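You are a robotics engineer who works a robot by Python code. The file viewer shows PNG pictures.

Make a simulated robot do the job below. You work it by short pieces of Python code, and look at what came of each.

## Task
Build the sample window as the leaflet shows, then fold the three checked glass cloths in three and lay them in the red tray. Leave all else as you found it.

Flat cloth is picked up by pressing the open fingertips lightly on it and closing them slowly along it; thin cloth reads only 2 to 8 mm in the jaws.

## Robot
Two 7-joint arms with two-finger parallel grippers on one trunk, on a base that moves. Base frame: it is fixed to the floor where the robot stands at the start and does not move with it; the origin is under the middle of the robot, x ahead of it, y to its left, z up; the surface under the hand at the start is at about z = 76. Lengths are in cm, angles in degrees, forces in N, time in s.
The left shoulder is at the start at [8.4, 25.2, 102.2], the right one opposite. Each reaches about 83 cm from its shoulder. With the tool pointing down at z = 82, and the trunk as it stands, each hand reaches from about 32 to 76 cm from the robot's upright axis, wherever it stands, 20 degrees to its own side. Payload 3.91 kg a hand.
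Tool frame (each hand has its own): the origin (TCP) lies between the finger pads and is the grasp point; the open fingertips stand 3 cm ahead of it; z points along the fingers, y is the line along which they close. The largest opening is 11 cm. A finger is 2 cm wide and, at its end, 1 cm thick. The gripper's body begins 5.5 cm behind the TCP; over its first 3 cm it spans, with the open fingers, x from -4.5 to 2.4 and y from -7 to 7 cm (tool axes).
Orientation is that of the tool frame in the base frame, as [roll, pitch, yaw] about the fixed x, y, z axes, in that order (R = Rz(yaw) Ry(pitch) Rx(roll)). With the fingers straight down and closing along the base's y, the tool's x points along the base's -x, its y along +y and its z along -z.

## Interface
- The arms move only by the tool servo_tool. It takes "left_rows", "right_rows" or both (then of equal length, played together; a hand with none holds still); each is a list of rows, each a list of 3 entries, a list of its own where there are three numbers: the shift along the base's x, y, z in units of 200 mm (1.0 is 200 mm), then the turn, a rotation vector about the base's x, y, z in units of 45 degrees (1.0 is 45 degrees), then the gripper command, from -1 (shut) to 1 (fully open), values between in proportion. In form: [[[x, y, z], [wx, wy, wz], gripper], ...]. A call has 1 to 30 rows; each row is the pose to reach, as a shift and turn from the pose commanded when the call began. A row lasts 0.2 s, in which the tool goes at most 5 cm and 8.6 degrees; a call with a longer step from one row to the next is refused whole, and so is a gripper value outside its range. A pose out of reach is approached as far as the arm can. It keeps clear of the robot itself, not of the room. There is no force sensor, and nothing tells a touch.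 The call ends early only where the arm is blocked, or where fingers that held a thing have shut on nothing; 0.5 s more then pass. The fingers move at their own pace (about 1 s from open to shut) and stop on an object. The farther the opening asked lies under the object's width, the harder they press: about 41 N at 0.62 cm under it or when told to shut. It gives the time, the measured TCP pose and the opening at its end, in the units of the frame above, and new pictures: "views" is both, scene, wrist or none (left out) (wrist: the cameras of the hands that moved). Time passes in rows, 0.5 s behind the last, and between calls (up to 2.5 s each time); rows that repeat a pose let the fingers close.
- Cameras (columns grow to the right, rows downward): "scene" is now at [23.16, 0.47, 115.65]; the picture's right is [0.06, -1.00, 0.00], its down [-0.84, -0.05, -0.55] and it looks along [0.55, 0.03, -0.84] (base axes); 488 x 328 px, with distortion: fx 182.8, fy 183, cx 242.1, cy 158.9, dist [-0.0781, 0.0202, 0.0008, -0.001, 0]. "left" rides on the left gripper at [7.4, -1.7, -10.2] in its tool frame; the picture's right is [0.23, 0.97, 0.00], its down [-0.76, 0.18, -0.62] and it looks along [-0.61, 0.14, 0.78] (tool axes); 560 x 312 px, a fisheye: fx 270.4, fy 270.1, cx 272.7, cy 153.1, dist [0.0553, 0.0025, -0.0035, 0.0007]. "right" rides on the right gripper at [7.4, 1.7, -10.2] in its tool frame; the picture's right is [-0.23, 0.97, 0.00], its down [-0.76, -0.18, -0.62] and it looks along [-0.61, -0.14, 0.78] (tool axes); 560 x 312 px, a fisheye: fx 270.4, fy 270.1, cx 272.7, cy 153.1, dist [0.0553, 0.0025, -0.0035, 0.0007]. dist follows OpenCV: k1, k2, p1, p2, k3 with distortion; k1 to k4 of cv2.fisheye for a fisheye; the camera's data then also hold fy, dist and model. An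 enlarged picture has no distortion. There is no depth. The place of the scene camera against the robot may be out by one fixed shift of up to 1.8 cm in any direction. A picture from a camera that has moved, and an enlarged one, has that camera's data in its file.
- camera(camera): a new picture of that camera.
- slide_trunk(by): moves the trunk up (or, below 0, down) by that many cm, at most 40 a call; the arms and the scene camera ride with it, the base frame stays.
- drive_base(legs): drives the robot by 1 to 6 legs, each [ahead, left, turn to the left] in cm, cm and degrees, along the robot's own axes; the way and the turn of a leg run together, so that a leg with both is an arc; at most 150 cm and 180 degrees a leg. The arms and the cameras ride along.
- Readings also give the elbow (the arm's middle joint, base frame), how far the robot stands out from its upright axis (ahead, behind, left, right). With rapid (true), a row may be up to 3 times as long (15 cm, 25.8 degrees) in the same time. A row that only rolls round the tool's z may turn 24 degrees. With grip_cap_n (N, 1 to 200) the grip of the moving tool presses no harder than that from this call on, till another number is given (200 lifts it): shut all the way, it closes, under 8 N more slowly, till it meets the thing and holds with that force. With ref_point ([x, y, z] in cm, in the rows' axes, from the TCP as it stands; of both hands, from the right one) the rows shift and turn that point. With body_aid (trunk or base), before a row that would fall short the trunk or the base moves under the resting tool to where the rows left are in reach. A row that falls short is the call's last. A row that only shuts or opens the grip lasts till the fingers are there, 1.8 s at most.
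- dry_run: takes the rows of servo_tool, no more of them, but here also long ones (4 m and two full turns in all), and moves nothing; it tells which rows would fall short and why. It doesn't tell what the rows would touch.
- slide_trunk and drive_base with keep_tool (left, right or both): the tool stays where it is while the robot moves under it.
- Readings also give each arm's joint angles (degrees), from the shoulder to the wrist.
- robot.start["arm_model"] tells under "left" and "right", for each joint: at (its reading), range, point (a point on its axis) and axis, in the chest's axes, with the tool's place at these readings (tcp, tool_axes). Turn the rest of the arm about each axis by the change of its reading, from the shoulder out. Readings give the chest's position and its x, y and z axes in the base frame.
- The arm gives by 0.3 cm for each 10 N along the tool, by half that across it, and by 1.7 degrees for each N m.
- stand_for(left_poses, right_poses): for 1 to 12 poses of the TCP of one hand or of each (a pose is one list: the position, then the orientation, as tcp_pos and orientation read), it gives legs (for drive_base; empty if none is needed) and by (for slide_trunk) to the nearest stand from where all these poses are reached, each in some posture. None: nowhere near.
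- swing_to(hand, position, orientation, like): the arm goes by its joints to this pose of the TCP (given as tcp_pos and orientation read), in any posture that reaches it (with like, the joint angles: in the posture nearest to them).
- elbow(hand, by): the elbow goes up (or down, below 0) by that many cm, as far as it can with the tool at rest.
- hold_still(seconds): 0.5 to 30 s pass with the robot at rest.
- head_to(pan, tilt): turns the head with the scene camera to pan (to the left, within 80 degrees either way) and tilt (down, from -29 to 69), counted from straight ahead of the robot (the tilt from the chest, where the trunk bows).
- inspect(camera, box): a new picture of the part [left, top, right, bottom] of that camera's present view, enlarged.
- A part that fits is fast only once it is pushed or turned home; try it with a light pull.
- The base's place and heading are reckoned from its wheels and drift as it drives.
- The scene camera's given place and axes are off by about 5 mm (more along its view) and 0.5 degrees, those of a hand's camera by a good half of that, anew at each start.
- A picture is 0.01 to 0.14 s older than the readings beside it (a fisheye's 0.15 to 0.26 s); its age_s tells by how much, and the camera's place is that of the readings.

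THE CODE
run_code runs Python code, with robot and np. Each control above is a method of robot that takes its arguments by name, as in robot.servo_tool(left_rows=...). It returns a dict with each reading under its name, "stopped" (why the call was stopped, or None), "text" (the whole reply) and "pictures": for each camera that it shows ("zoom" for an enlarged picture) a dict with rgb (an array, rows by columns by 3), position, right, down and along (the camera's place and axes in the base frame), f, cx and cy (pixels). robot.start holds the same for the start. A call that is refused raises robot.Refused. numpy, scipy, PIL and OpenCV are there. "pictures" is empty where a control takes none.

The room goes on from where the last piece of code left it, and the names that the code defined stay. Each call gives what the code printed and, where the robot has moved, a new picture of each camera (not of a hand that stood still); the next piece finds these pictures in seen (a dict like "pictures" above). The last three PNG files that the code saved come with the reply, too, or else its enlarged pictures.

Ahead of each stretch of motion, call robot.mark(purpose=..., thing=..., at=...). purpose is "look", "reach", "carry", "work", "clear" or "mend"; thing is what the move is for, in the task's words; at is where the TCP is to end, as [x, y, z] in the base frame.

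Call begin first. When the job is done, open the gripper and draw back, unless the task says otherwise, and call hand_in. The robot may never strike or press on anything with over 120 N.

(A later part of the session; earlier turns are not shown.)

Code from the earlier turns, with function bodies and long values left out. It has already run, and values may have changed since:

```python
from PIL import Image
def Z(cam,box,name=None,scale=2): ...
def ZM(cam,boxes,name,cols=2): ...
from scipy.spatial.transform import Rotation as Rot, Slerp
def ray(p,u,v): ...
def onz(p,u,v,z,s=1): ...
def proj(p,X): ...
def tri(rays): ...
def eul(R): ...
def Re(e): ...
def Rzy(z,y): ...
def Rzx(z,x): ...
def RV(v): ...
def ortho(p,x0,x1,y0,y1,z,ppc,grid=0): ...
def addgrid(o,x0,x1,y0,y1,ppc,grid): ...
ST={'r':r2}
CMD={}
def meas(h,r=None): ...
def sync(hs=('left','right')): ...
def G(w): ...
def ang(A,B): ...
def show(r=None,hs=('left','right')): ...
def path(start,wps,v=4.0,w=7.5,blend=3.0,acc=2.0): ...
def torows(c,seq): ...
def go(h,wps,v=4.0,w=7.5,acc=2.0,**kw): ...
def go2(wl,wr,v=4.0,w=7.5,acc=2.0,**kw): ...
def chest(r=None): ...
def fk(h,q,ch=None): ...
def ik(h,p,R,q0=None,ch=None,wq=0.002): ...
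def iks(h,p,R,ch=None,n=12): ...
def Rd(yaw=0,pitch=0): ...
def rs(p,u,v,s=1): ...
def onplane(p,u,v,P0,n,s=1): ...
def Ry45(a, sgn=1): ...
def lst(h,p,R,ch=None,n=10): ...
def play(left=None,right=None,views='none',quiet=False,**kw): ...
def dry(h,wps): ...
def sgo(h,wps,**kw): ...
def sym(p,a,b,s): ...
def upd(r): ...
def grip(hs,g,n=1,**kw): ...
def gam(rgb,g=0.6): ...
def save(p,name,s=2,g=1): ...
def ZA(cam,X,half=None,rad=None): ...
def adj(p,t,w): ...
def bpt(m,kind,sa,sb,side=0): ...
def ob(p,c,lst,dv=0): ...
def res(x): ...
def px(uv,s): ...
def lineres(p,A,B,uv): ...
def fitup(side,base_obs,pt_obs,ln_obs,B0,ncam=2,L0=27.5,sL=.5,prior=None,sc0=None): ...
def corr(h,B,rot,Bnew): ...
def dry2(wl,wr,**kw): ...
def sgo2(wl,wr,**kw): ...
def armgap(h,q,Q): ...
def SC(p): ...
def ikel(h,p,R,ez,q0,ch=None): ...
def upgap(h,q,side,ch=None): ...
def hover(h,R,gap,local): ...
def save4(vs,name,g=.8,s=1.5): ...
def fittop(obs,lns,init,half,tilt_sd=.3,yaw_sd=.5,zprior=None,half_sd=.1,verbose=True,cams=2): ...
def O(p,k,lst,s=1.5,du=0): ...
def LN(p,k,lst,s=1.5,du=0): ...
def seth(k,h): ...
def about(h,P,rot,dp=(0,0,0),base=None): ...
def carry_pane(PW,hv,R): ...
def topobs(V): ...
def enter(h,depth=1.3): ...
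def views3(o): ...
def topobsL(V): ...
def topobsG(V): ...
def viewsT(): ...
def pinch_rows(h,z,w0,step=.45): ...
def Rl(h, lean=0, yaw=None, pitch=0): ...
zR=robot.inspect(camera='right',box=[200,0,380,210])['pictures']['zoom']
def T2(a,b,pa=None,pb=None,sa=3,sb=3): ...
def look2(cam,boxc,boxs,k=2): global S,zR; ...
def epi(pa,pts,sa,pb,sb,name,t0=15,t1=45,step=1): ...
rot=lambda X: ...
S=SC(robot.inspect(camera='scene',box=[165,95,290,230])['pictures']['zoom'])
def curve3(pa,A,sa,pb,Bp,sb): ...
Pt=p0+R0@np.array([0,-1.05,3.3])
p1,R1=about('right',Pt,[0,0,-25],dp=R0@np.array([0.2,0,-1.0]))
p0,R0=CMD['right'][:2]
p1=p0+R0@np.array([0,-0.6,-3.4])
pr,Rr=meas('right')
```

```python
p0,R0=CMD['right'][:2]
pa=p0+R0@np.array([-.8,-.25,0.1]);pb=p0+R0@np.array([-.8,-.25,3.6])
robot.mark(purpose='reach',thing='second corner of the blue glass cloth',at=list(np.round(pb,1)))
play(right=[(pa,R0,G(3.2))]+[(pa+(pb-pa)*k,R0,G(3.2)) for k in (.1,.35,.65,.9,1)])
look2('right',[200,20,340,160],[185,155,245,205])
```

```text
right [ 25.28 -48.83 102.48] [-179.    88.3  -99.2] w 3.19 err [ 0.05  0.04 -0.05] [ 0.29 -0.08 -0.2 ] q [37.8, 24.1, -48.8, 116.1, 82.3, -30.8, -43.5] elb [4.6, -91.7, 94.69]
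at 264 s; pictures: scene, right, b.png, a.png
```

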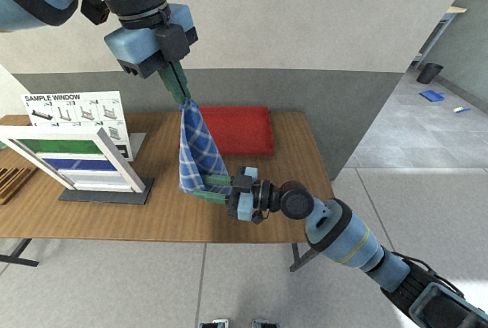

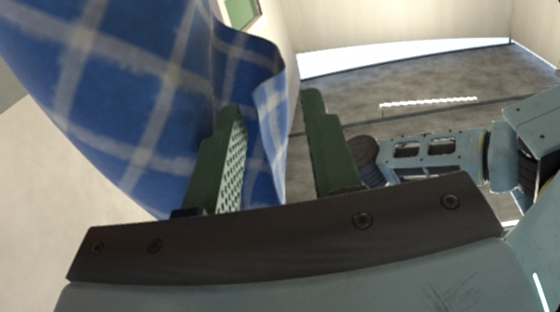

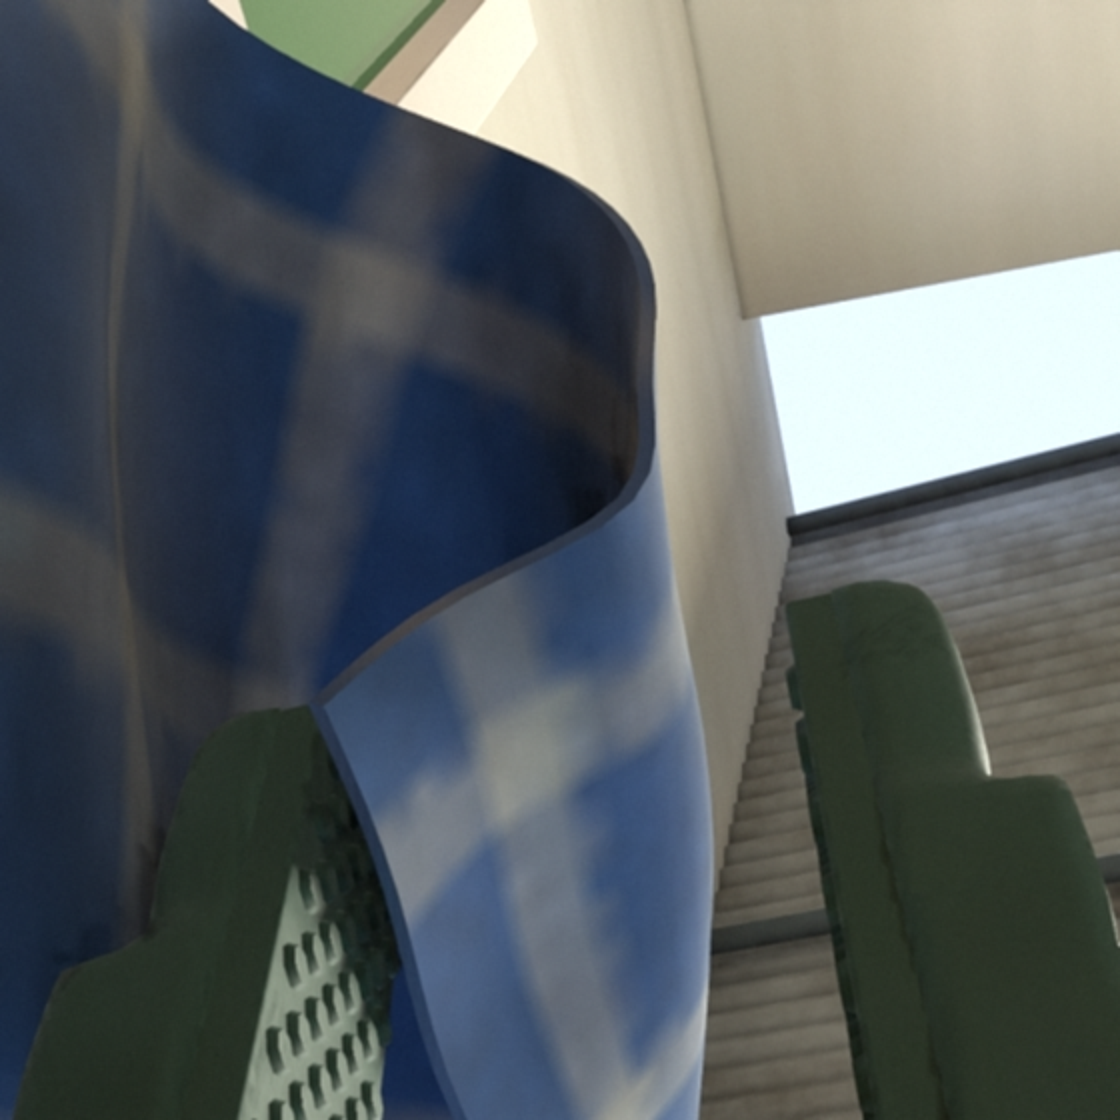

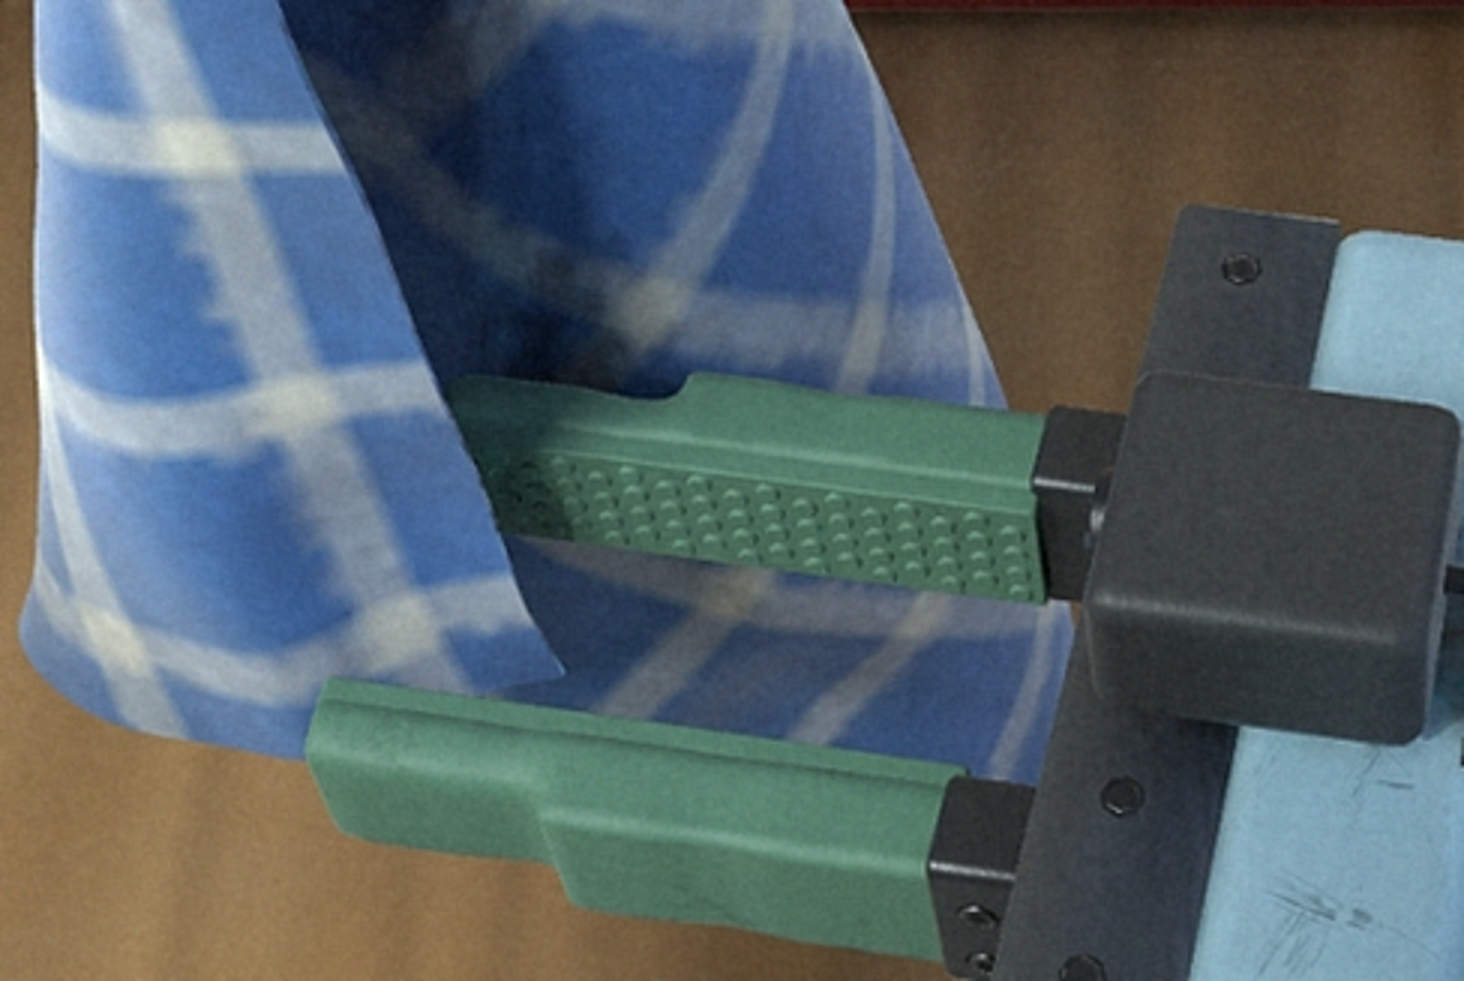

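```python
p0,R0=CMD['right'][:2]
f=lambda y,z:p0+R0@np.array([0,y,z])
robot.mark(purpose='reach',thing='second corner of the blue glass cloth',at=list(np.round(f(-.1,1),1)))
play(right=[(f(-.05,.4),R0,G(2.6)),(f(-.1,.8),R0,G(2.0)),(f(-.1,1.0),R0,G(1.5)),(f(-.1,1.0),R0,-1),(f(-.1,1.0),R0,-1)])
look2('right',[200,20,340,160],[185,155,245,205])
```

```text
right [ 25.5  -47.86 102.51] [-177.7   87.8  -97.8] w 0.19 err [-0.    0.04  0.02] [-0.21 -0.05 -0.1 ] q [38.7, 22.6, -49.6, 115.2, 80.0, -31.1, -41.6] elb [5.19, -90.89, 94.68]
at 267 s; pictures: scene, right, b.png, a.png
```

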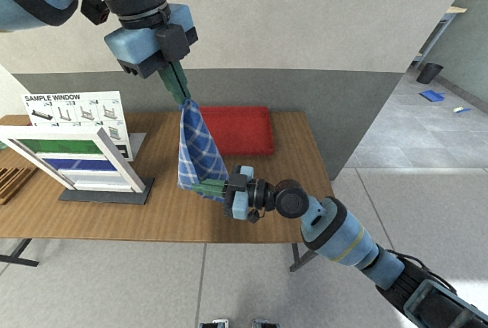

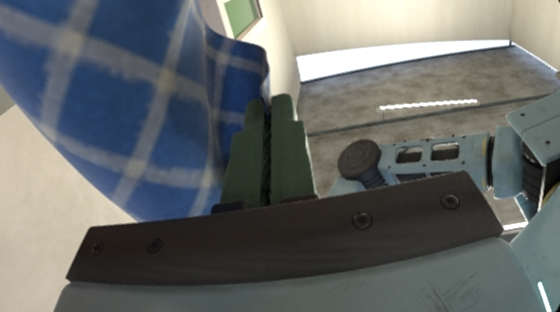

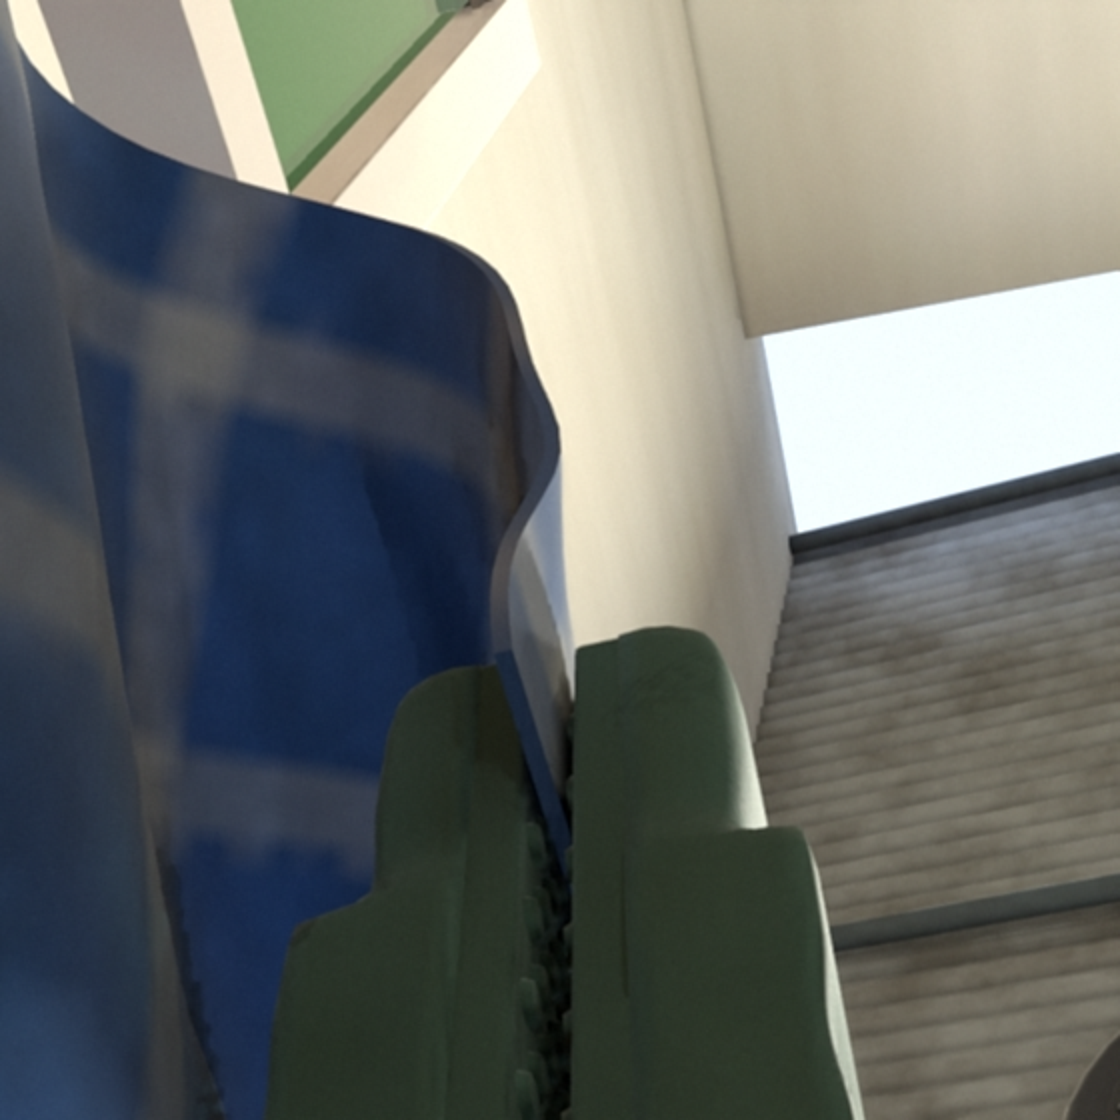

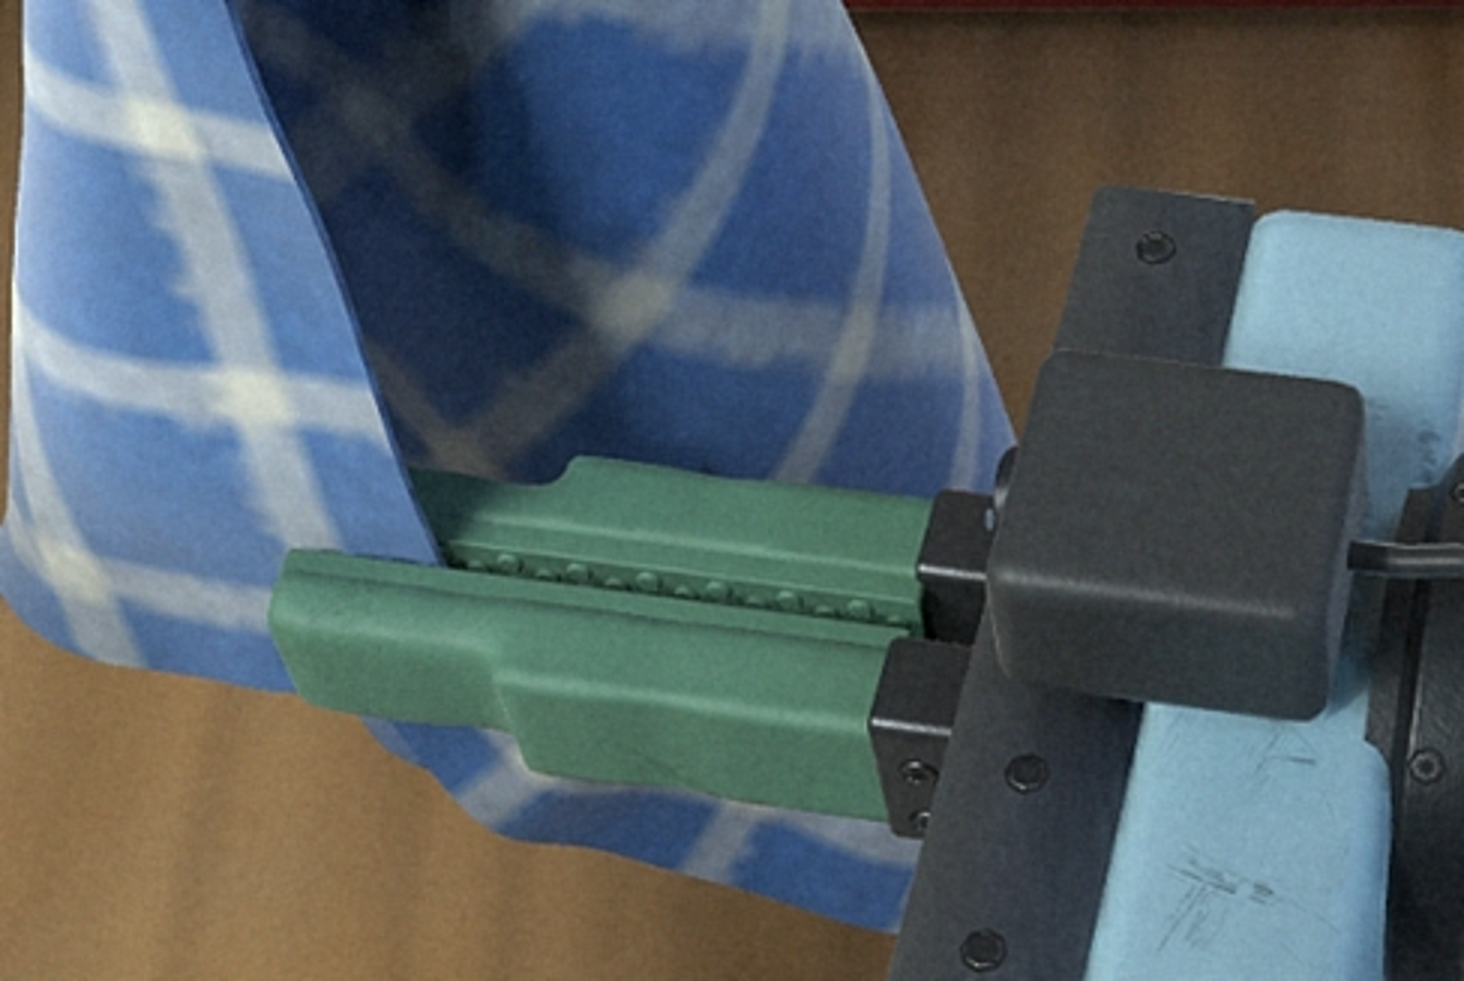

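```python
def tipw(h,P,R,d=2.5): return np.array(P,float)-d*R[:,2]   # TCP for a pinch point P
def pinchpt(h,d=2.5): p,R=CMD[h][:2];return p+d*R[:,2]
def sl(Ra,Rb,k): return Slerp([0,1],Rot.from_matrix([Ra,Rb]))(k).as_matrix()
PL,PR=pinchpt('left',3),pinchpt('right',2.3);print(PL,PR,np.linalg.norm(PL-PR))
def pairpath(PL1,PR1,RL1,RR1,n=6,dL=3,dR=2.3):
    PL,PR=pinchpt('left',dL),pinchpt('right',dR);wl=[];wr=[]
    m0,m1=(PL+PR)/2,(np.array(PL1)+PR1)/2;d0,d1=PL-PR,np.array(PL1)-PR1
    for k in np.linspace(0,1,n+1)[1:]:
        d=d0/np.linalg.norm(d0)*(1-k)+d1/np.linalg.norm(d1)*k;d*=((1-k)*np.linalg.norm(d0)+k*np.linalg.norm(d1))/np.linalg.norm(d)
        m=m0*(1-k)+m1*k;a=sl(CMD['left'][1],RL1,k);b=sl(CMD['right'][1],RR1,k)
        wl.append((tipw('left',m+d/2,a,dL),a,None));wr.append((tipw('right',m-d/2,b,dR),b,None))
    return wl,wr
def path2(wl,wr,v=4.,w=7.5,acc=2.):
    # both hands through their waypoints in step
    prev={h:CMD[h] for h in('left','right')};ol=[];orr=[];
    pl,Rl_,gl=prev['left'];pr,Rr,gr=prev['right']
    for a,b in zip(wl,wr):
        def fill(x,p,R,g): return (p if x[0] is None else np.array(x[0],float),R if x[1] is None else x[1],g if len(x)<3 or x[2] is None else x[2])
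        A=fill(a,pl,Rl_,gl);Bq=fill(b,pr,Rr,gr);s=a[3] if len(a)>3 else 1.
        tl=max(np.linalg.norm(A[0]-pl)/v,ang(A[1],Rl_)/w,1e-3);tr=max(np.linalg.norm(Bq[0]-pr)/v,ang(Bq[1],Rr)/w,1e-3);t=max(tl,tr)/s
        ol.append(A+(tl/t,));orr.append(Bq+(tr/t,));pl,Rl_,gl=A;pr,Rr,gr=Bq
    return ol,orr
def both(wl,wr,v=4.,w=7.5,acc=2.,check=True,**kw):
    a,b=path2(wl,wr,v,w)
    if check: assert dry2(a,b),'dry'
    return go2(a,b,v=v,w=w,acc=acc,**kw)
wl,wr=pairpath((27,-45.7,113),np.array((27,-64.8,113)),Rl('left',15),Rl('right',20))
print(dry2(*path2(wl,wr)))
q=ST['r']['right_joint angles']
for w_ in wr: q,e=ik('right',w_[0],w_[1],q);print(np.round(w_[0],1),np.round(q),round(e,2))
```

```text
[ 33.51 -45.09 120.05] [ 25.9  -45.63 102.41] 19.211654678503738
True
[ 25.2 -51.4 103.5] [ 43.  28. -48. 121.  73. -42. -28.] 0.0
[ 25.2 -55.2 105. ] [ 51.  34. -47. 126.  75. -54. -20.] 0.0
[ 25.5 -59.  107.3] [ 60.  38. -46. 127.  80. -66. -16.] 0.0
[ 26.1 -62.1 110.2] [ 70.  39. -46. 125.  87. -79. -13.] 0.0
[ 26.7 -64.2 113. ] [ 80.  37. -48. 122.  92. -91. -11.] 0.0
[ 27.  -65.6 115.2] [  89.   34.  -51.  117.   95. -102.  -10.] 0.0
at 267 s; pictures: scene
```

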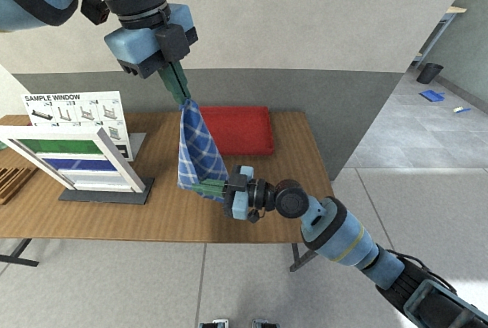

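```python
wl,wr=pairpath((27,-45.7,114),np.array((27,-64.8,114)),Rl('left',15),Rl('right',20))
robot.mark(purpose='work',thing='blue glass cloth, spread by two corners',at=list(np.round(wr[-1][0],1)))
both(wl,wr,v=3)
S=SC(robot.inspect(camera='scene',box=[150,100,340,260])['pictures']['zoom']);save(S,'a.png',3)
```

```text
left [ 27.03 -44.85 116.83] [-179.9   15.2   89.9] w 0.23 err [ 0.03  0.07 -0.07] [-0.2   0.1  -0.13] q [119.6, 39.6, -85.3, 115.0, 109.9, -83.0, -12.8] elb [17.6, -10.91, 130.2]
right [ 26.98 -65.51 116.17] [179.9  20.1 -90.1] w 0.19 err [-0.02  0.08  0.01] [ 0.1   0.09 -0.07] q [91.7, 34.8, -53.2, 116.5, 97.1, -101.1, -9.7] elb [19.0, -97.29, 118.09]
at 270 s; pictures: scene, right, left, a.png
```

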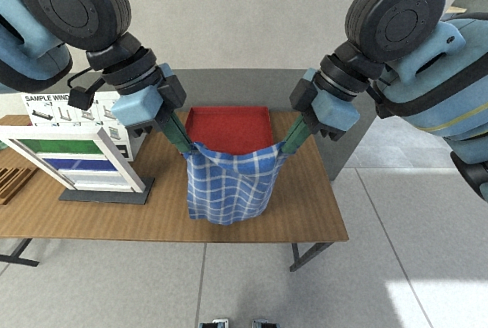

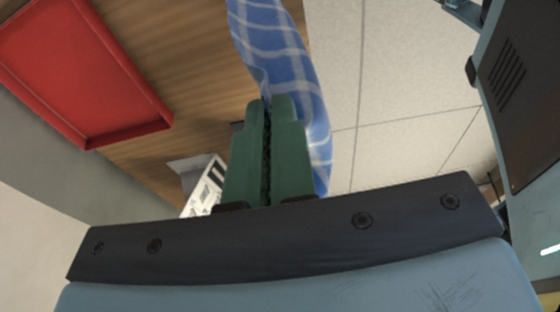

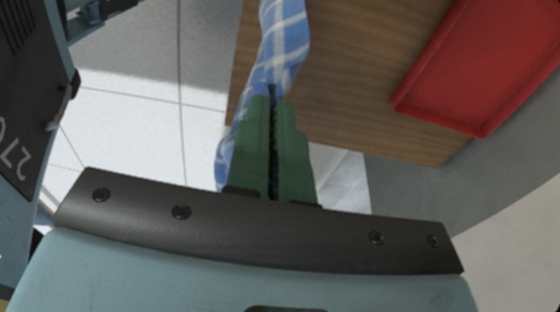

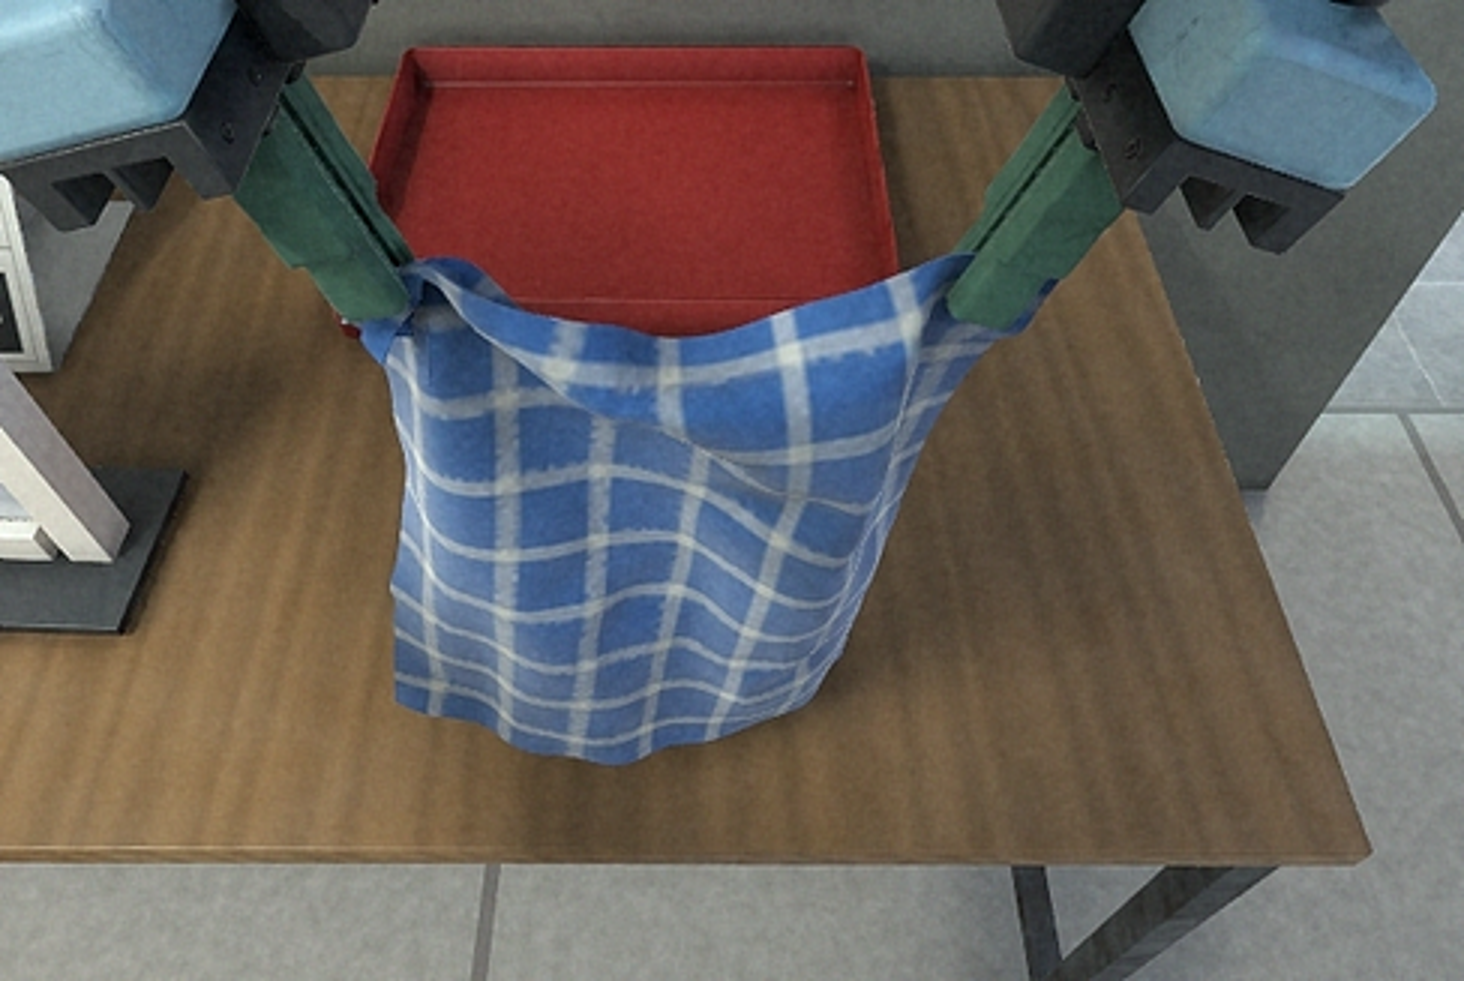

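```python
YC=-55.25
def pair(x,z,W,RL=None,RR=None,dxl=0,dzl=0,g=None,s=1.,yc=None):
    yc=YC if yc is None else yc
    RL=CMD['left'][1] if RL is None else RL;RR=CMD['right'][1] if RR is None else RR
    return (tipw('left',(x+dxl,yc+W/2,z+dzl),RL,3),RL,g,s),(tipw('right',(x,yc-W/2,z),RR,3),RR,g,s)
def pairs(L): return [a for a,b in L],[b for a,b in L]
RL,RR=Rl('left',15),Rl('right',15)
wl,wr=pairs([pair(19.5,111,20.6,RL,RR),pair(19,102,20.8,RL,RR),pair(30,97,20.8,RL,RR),pair(42,91,20.8,RL,RR),pair(49,87.5,20.8,RL,RR,s=.8)])
robot.mark(purpose='work',thing='blue glass cloth, laid flat on the table',at=list(np.round(wr[-1][0],1)))
both(wl,wr,v=2.8)
S=SC(robot.inspect(camera='scene',box=[150,120,330,260])['pictures']['zoom']);save(S,'a.png',3)
Image.fromarray(ortho(S,18,58,-75,-35,76.2,25,grid=5)).save('b.png')
```

```text
left [ 48.99 -43.97  90.4 ] [179.9  15.   90.1] w 0.23 err [-0.01  0.1   0.  ] [ 0.   -0.1   0.13] q [92.7, 15.6, -93.9, 50.7, 98.3, -68.6, -57.5] elb [23.1, -23.78, 115.79]
right [ 49.01 -66.38  90.42] [179.9  15.  -90. ] w 0.19 err [0.01 0.05 0.02] [0.   0.1  0.03] q [82.7, 13.4, -68.7, 49.2, 76.6, -79.7, -59.5] elb [21.69, -85.32, 111.49]
at 275 s; pictures: scene, right, left, a.png, b.png
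```

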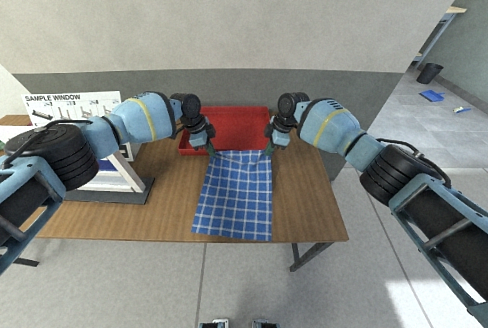

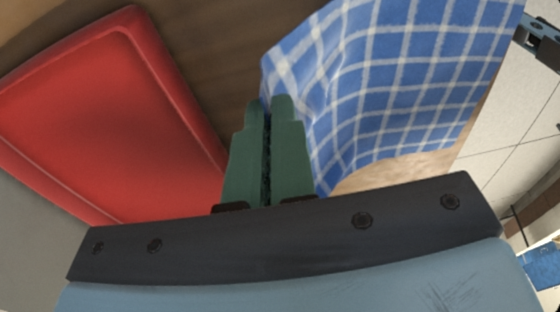

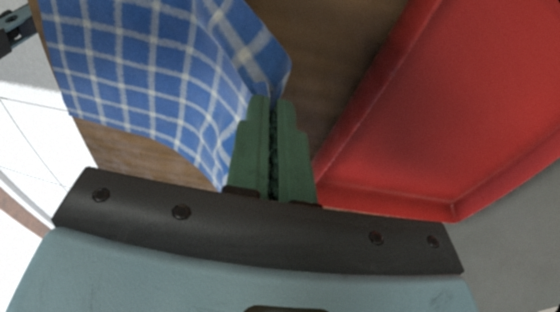

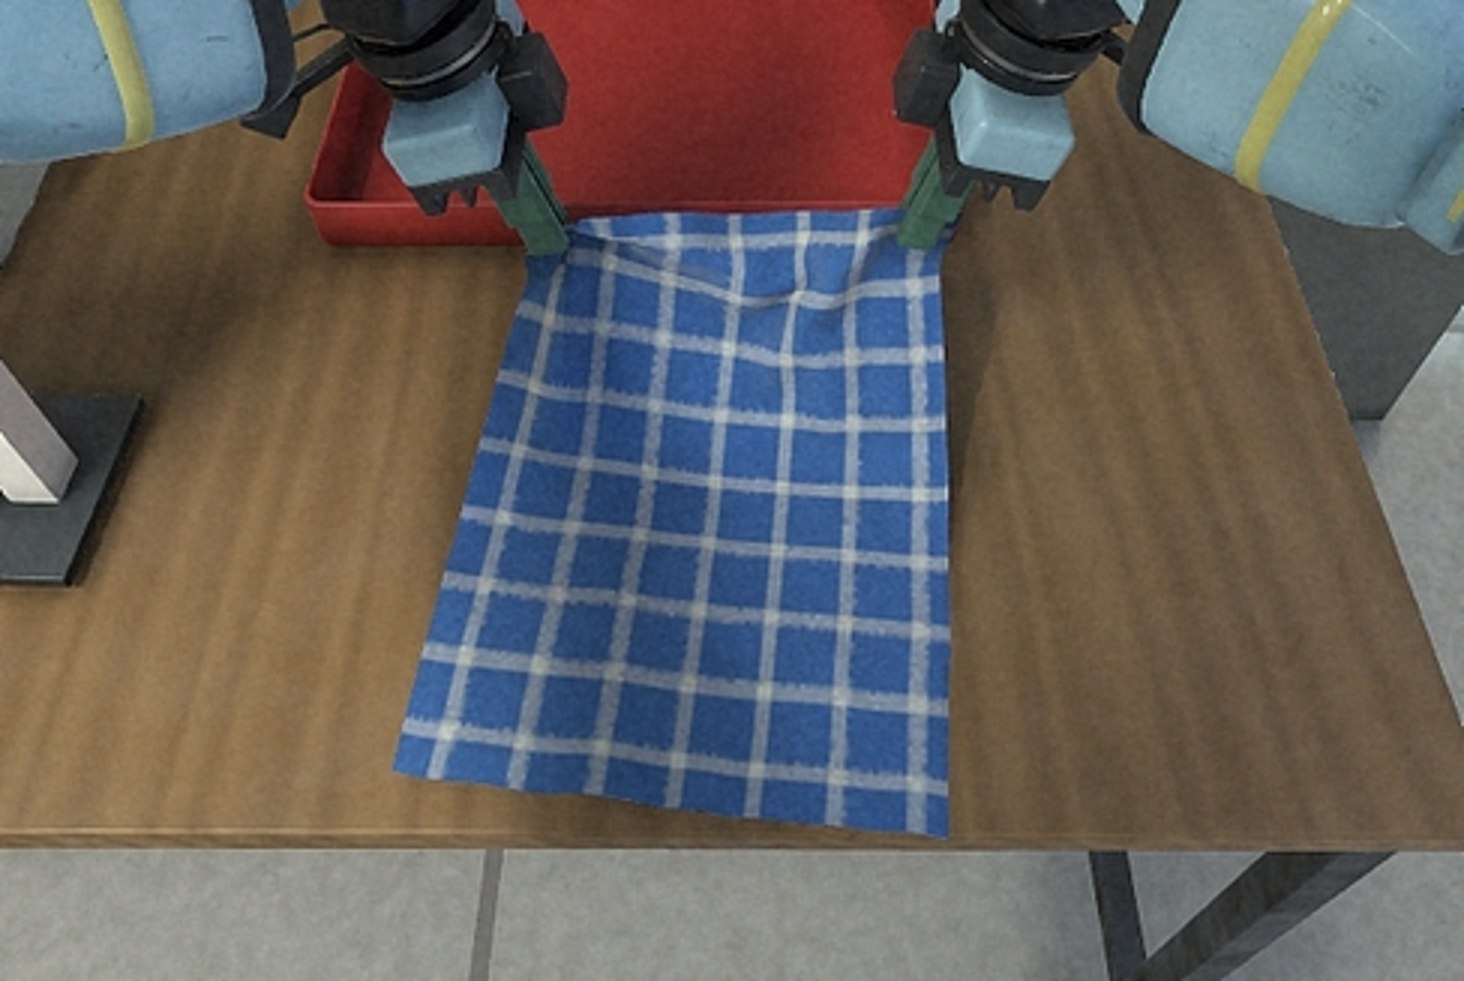

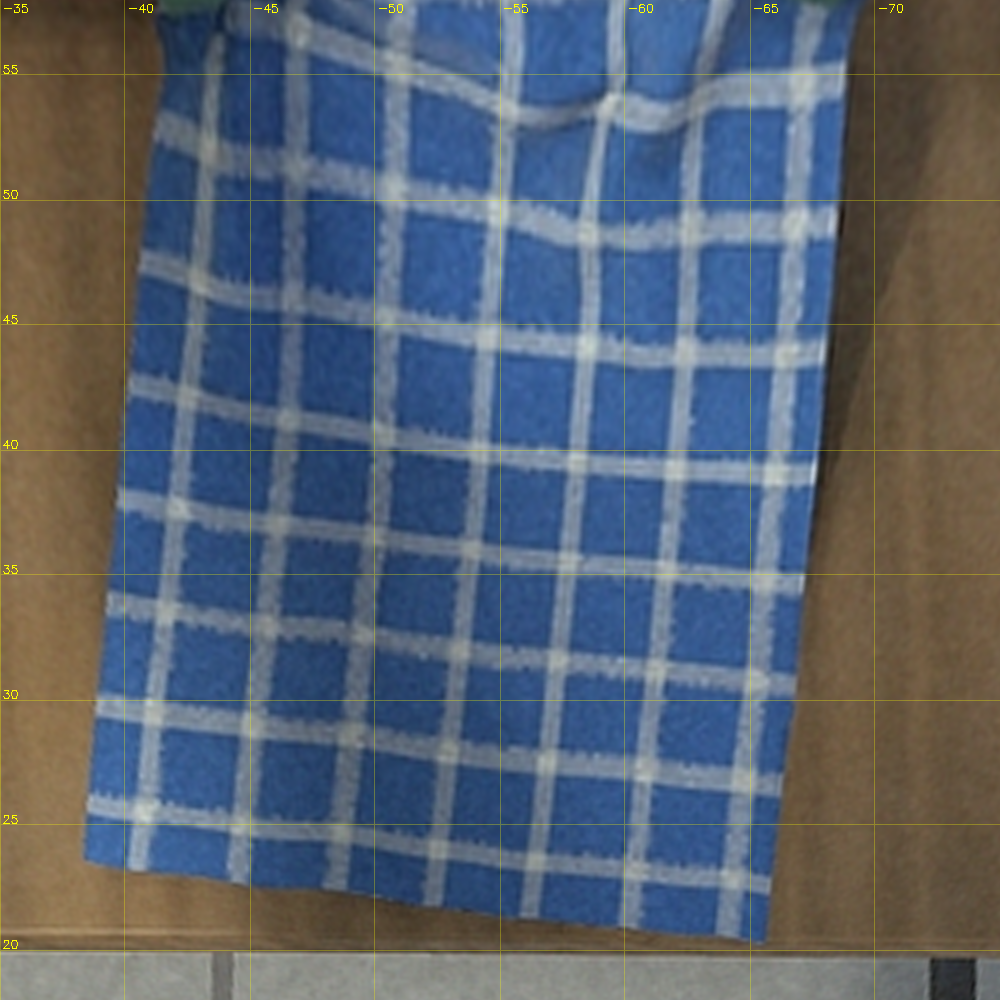

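```python
wl,wr=pairs([pair(53,86,22.8,RL,RR,dxl=-2.0,s=.6,yc=-54.5)])
robot.mark(purpose='work',thing='blue glass cloth, laid flat on the table',at=list(np.round(wr[-1][0],1)))
both(wl,wr,v=2.8)
def top(x0=18,x1=58,y0=-75,y1=-35,z=76.2,box=(150,120,330,260)):
    global S
    S=SC(robot.inspect(camera='scene',box=list(box))['pictures']['zoom']);save(S,'a.png',3)
    Image.fromarray(ortho(S,x0,x1,y0,y1,z,25,grid=5)).save('b.png')
top()
```

```text
DRY right hand would fall short: row 4 (row 4: the arm is stretched; short by 0.5 cm and 0.0 degrees; the last pose is in reach with the trunk moved by -10.0 cm; with body_aid the robot looks for a place from which the rows are in reach)
Traceback (most recent call last):
  File "code142", line 3, in <module>
    both(wl,wr,v=2.8)
    ~~~~^^^^^^^^^^^^^
  File "code139", line 25, in both
    if check: assert dry2(a,b),'dry'
                     ~~~~^^^^^
AssertionError: dry
at 275 s; pictures: scene
```

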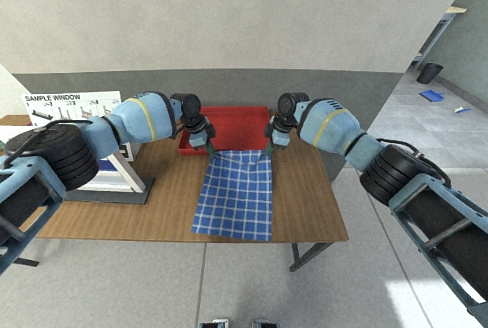

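```python
def top(x0=18,x1=58,y0=-75,y1=-35,z=76.2,box=(150,120,330,260)):
    global S
    S=SC(robot.inspect(camera='scene',box=list(box))['pictures']['zoom']);save(S,'a.png',3)
    Image.fromarray(ortho(S,x0,x1,y0,y1,z,25,grid=5)).save('b.png')
RL,RR=Rl('left',12,pitch=10),Rl('right',12,pitch=10)
wl,wr=pairs([pair(53,86,22.8,RL,RR,dxl=-2.0,s=.6,yc=-54.5)])
robot.mark(purpose='work',thing='blue glass cloth, laid flat on the table',at=list(np.round(wr[-1][0],1)))
both(wl,wr,v=2.8)
top()
```

```text
left [ 50.43 -42.37  88.89] [169.7  11.9  87.8] w 0.23 err [-0.06  0.11  0.  ] [-0.09 -0.08 -0.07] q [93.4, 19.0, -98.9, 57.4, 91.0, -58.2, -52.7] elb [22.72, -21.8, 116.0]
right [ 52.52 -66.47  88.94] [-169.9   11.9  -87.7] w 0.19 err [0.03 0.05 0.05] [0.08 0.12 0.21] q [82.7, 10.9, -70.4, 44.8, 69.9, -70.3, -61.6] elb [21.79, -83.8, 111.31]
at 277 s; pictures: scene, right, left, a.png, b.png
```

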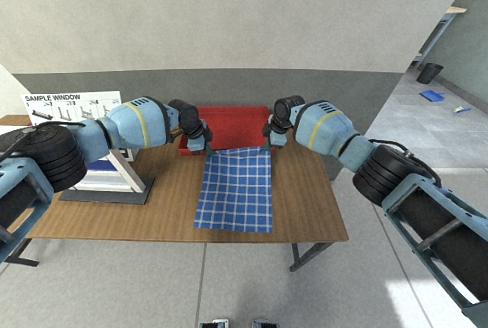

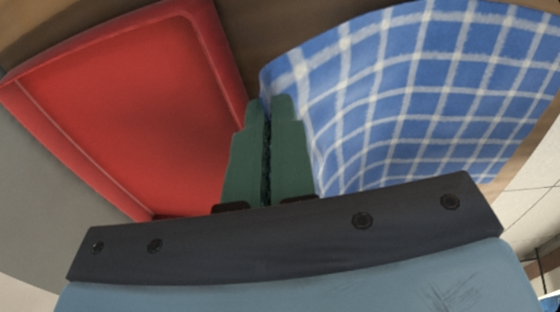

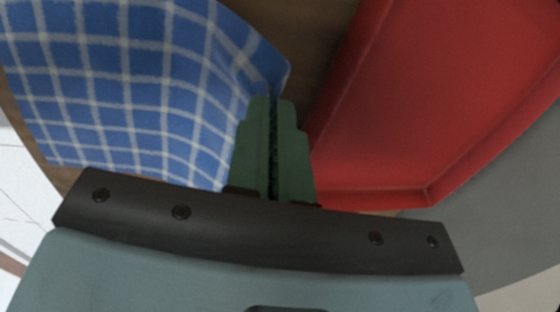

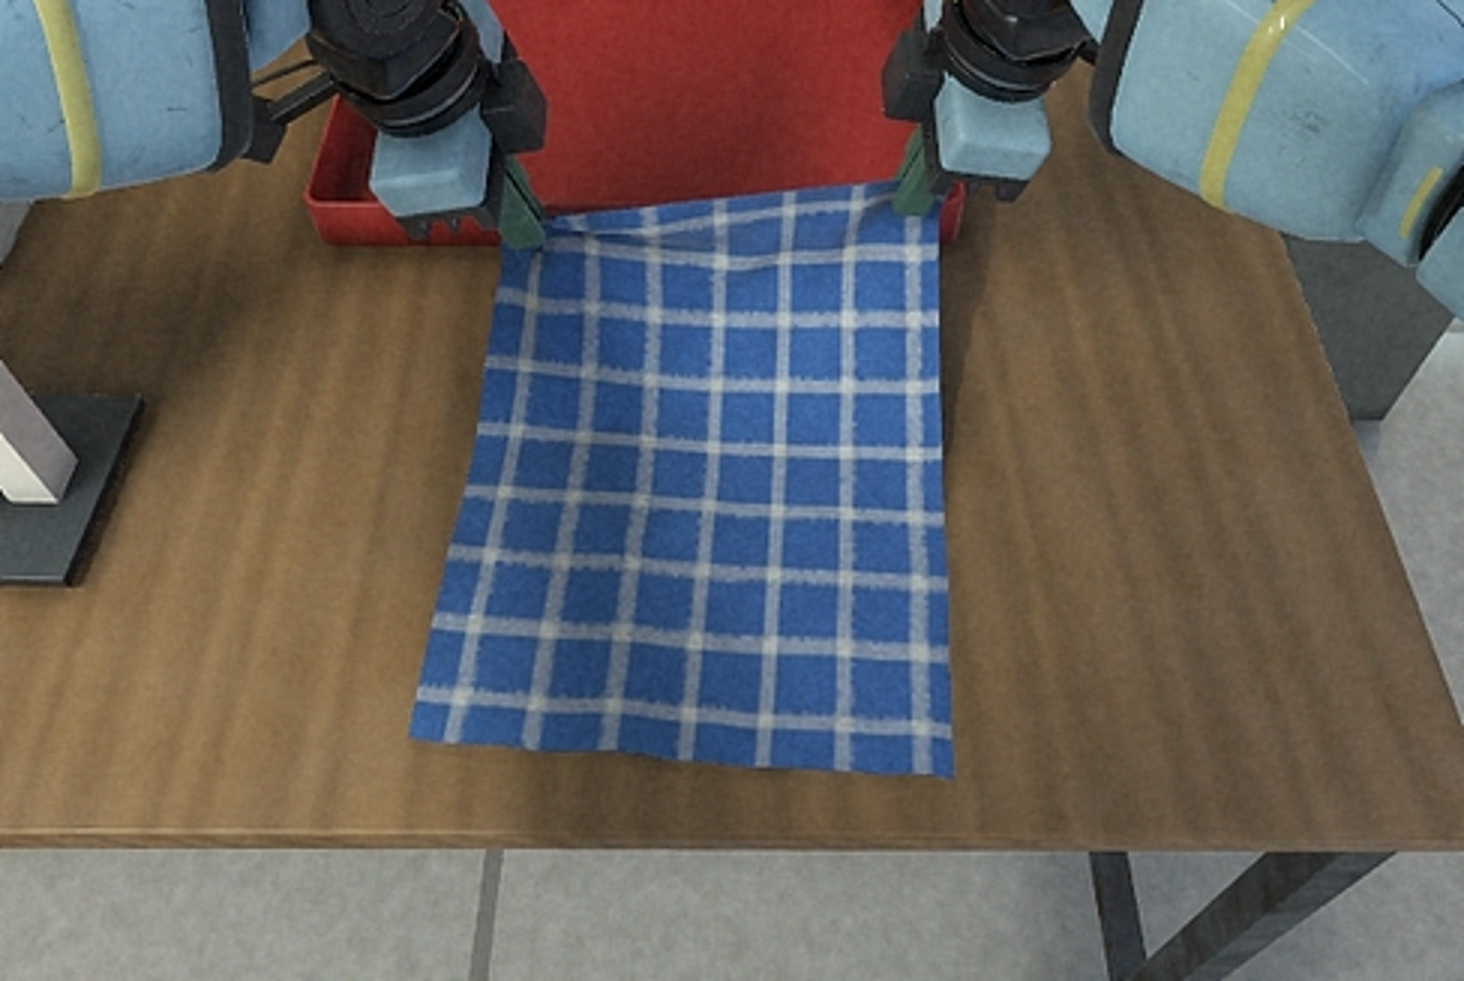

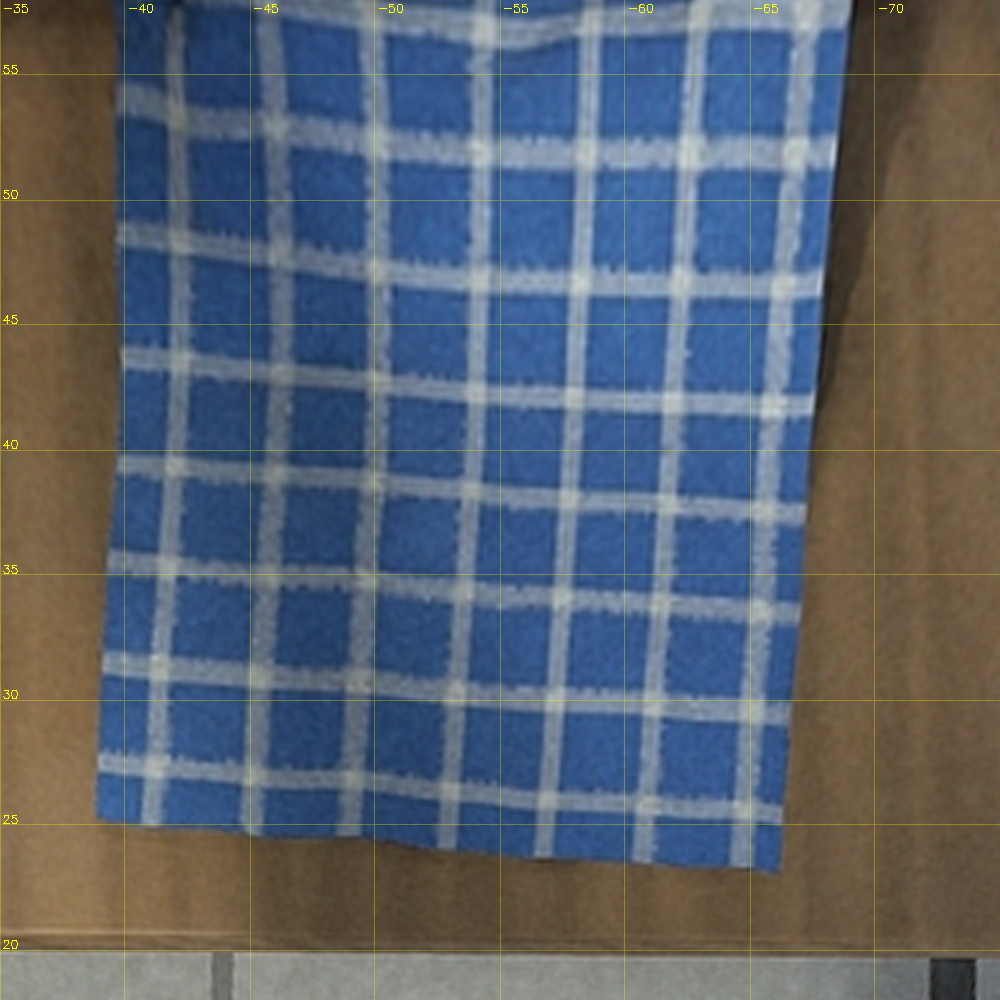

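```python
def two(PL,PR,RL,RR,g=None,s=1.): return (tipw('left',PL,RL,3),RL,g,s),(tipw('right',PR,RR,3),RR,g,s)
def RR2(lean,pitch,yaw=0): return RV([0,0,yaw])@Rl('left',lean,pitch=pitch),RV([0,0,yaw])@Rl('right',lean,pitch=pitch)
print(np.round(proj(S,[pinchpt('left',3.2),pinchpt('right',3.2)])*3))
L=[two((49.8,-43,84.0),(49,-66.0,85),*RR2(12,14,-3)),
   two((47,-42.8,82.3),(44.3,-65.8,83.8),*RR2(12,18,-4)),
   two((44.3,-42.6,80.4),(40.2,-65.5,81),*RR2(12,22,-4)),
   two((42.5,-42.5,78.2),(37.8,-65.3,78.0),*RR2(12,25,-4),s=.7)]
wl,wr=pairs(L)
robot.mark(purpose='work',thing='blue glass cloth, first fold',at=list(np.round(wr[-1][0],1)))
both(wl,wr,v=2.2)
top()
```

```text
[[522. 229.]
 [911. 202.]]
left [ 41.27 -41.66  80.83] [154.6  10.9  80.7] w 0.23 err [-0.04  0.13 -0.03] [-0.02  0.09 -0.18] q [86.0, 32.3, -107.4, 88.1, 51.5, -41.0, -20.4] elb [18.8, -14.51, 112.49]
right [ 36.54 -65.77  80.7 ] [-154.5   10.7  -88.7] w 0.19 err [0.02 0.07 0.04] [-0.16 -0.01  0.16] q [63.8, 32.0, -80.5, 97.5, 33.6, -62.3, -17.5] elb [13.39, -95.42, 103.7]
at 280 s; pictures: scene, right, left, a.png, b.png
```

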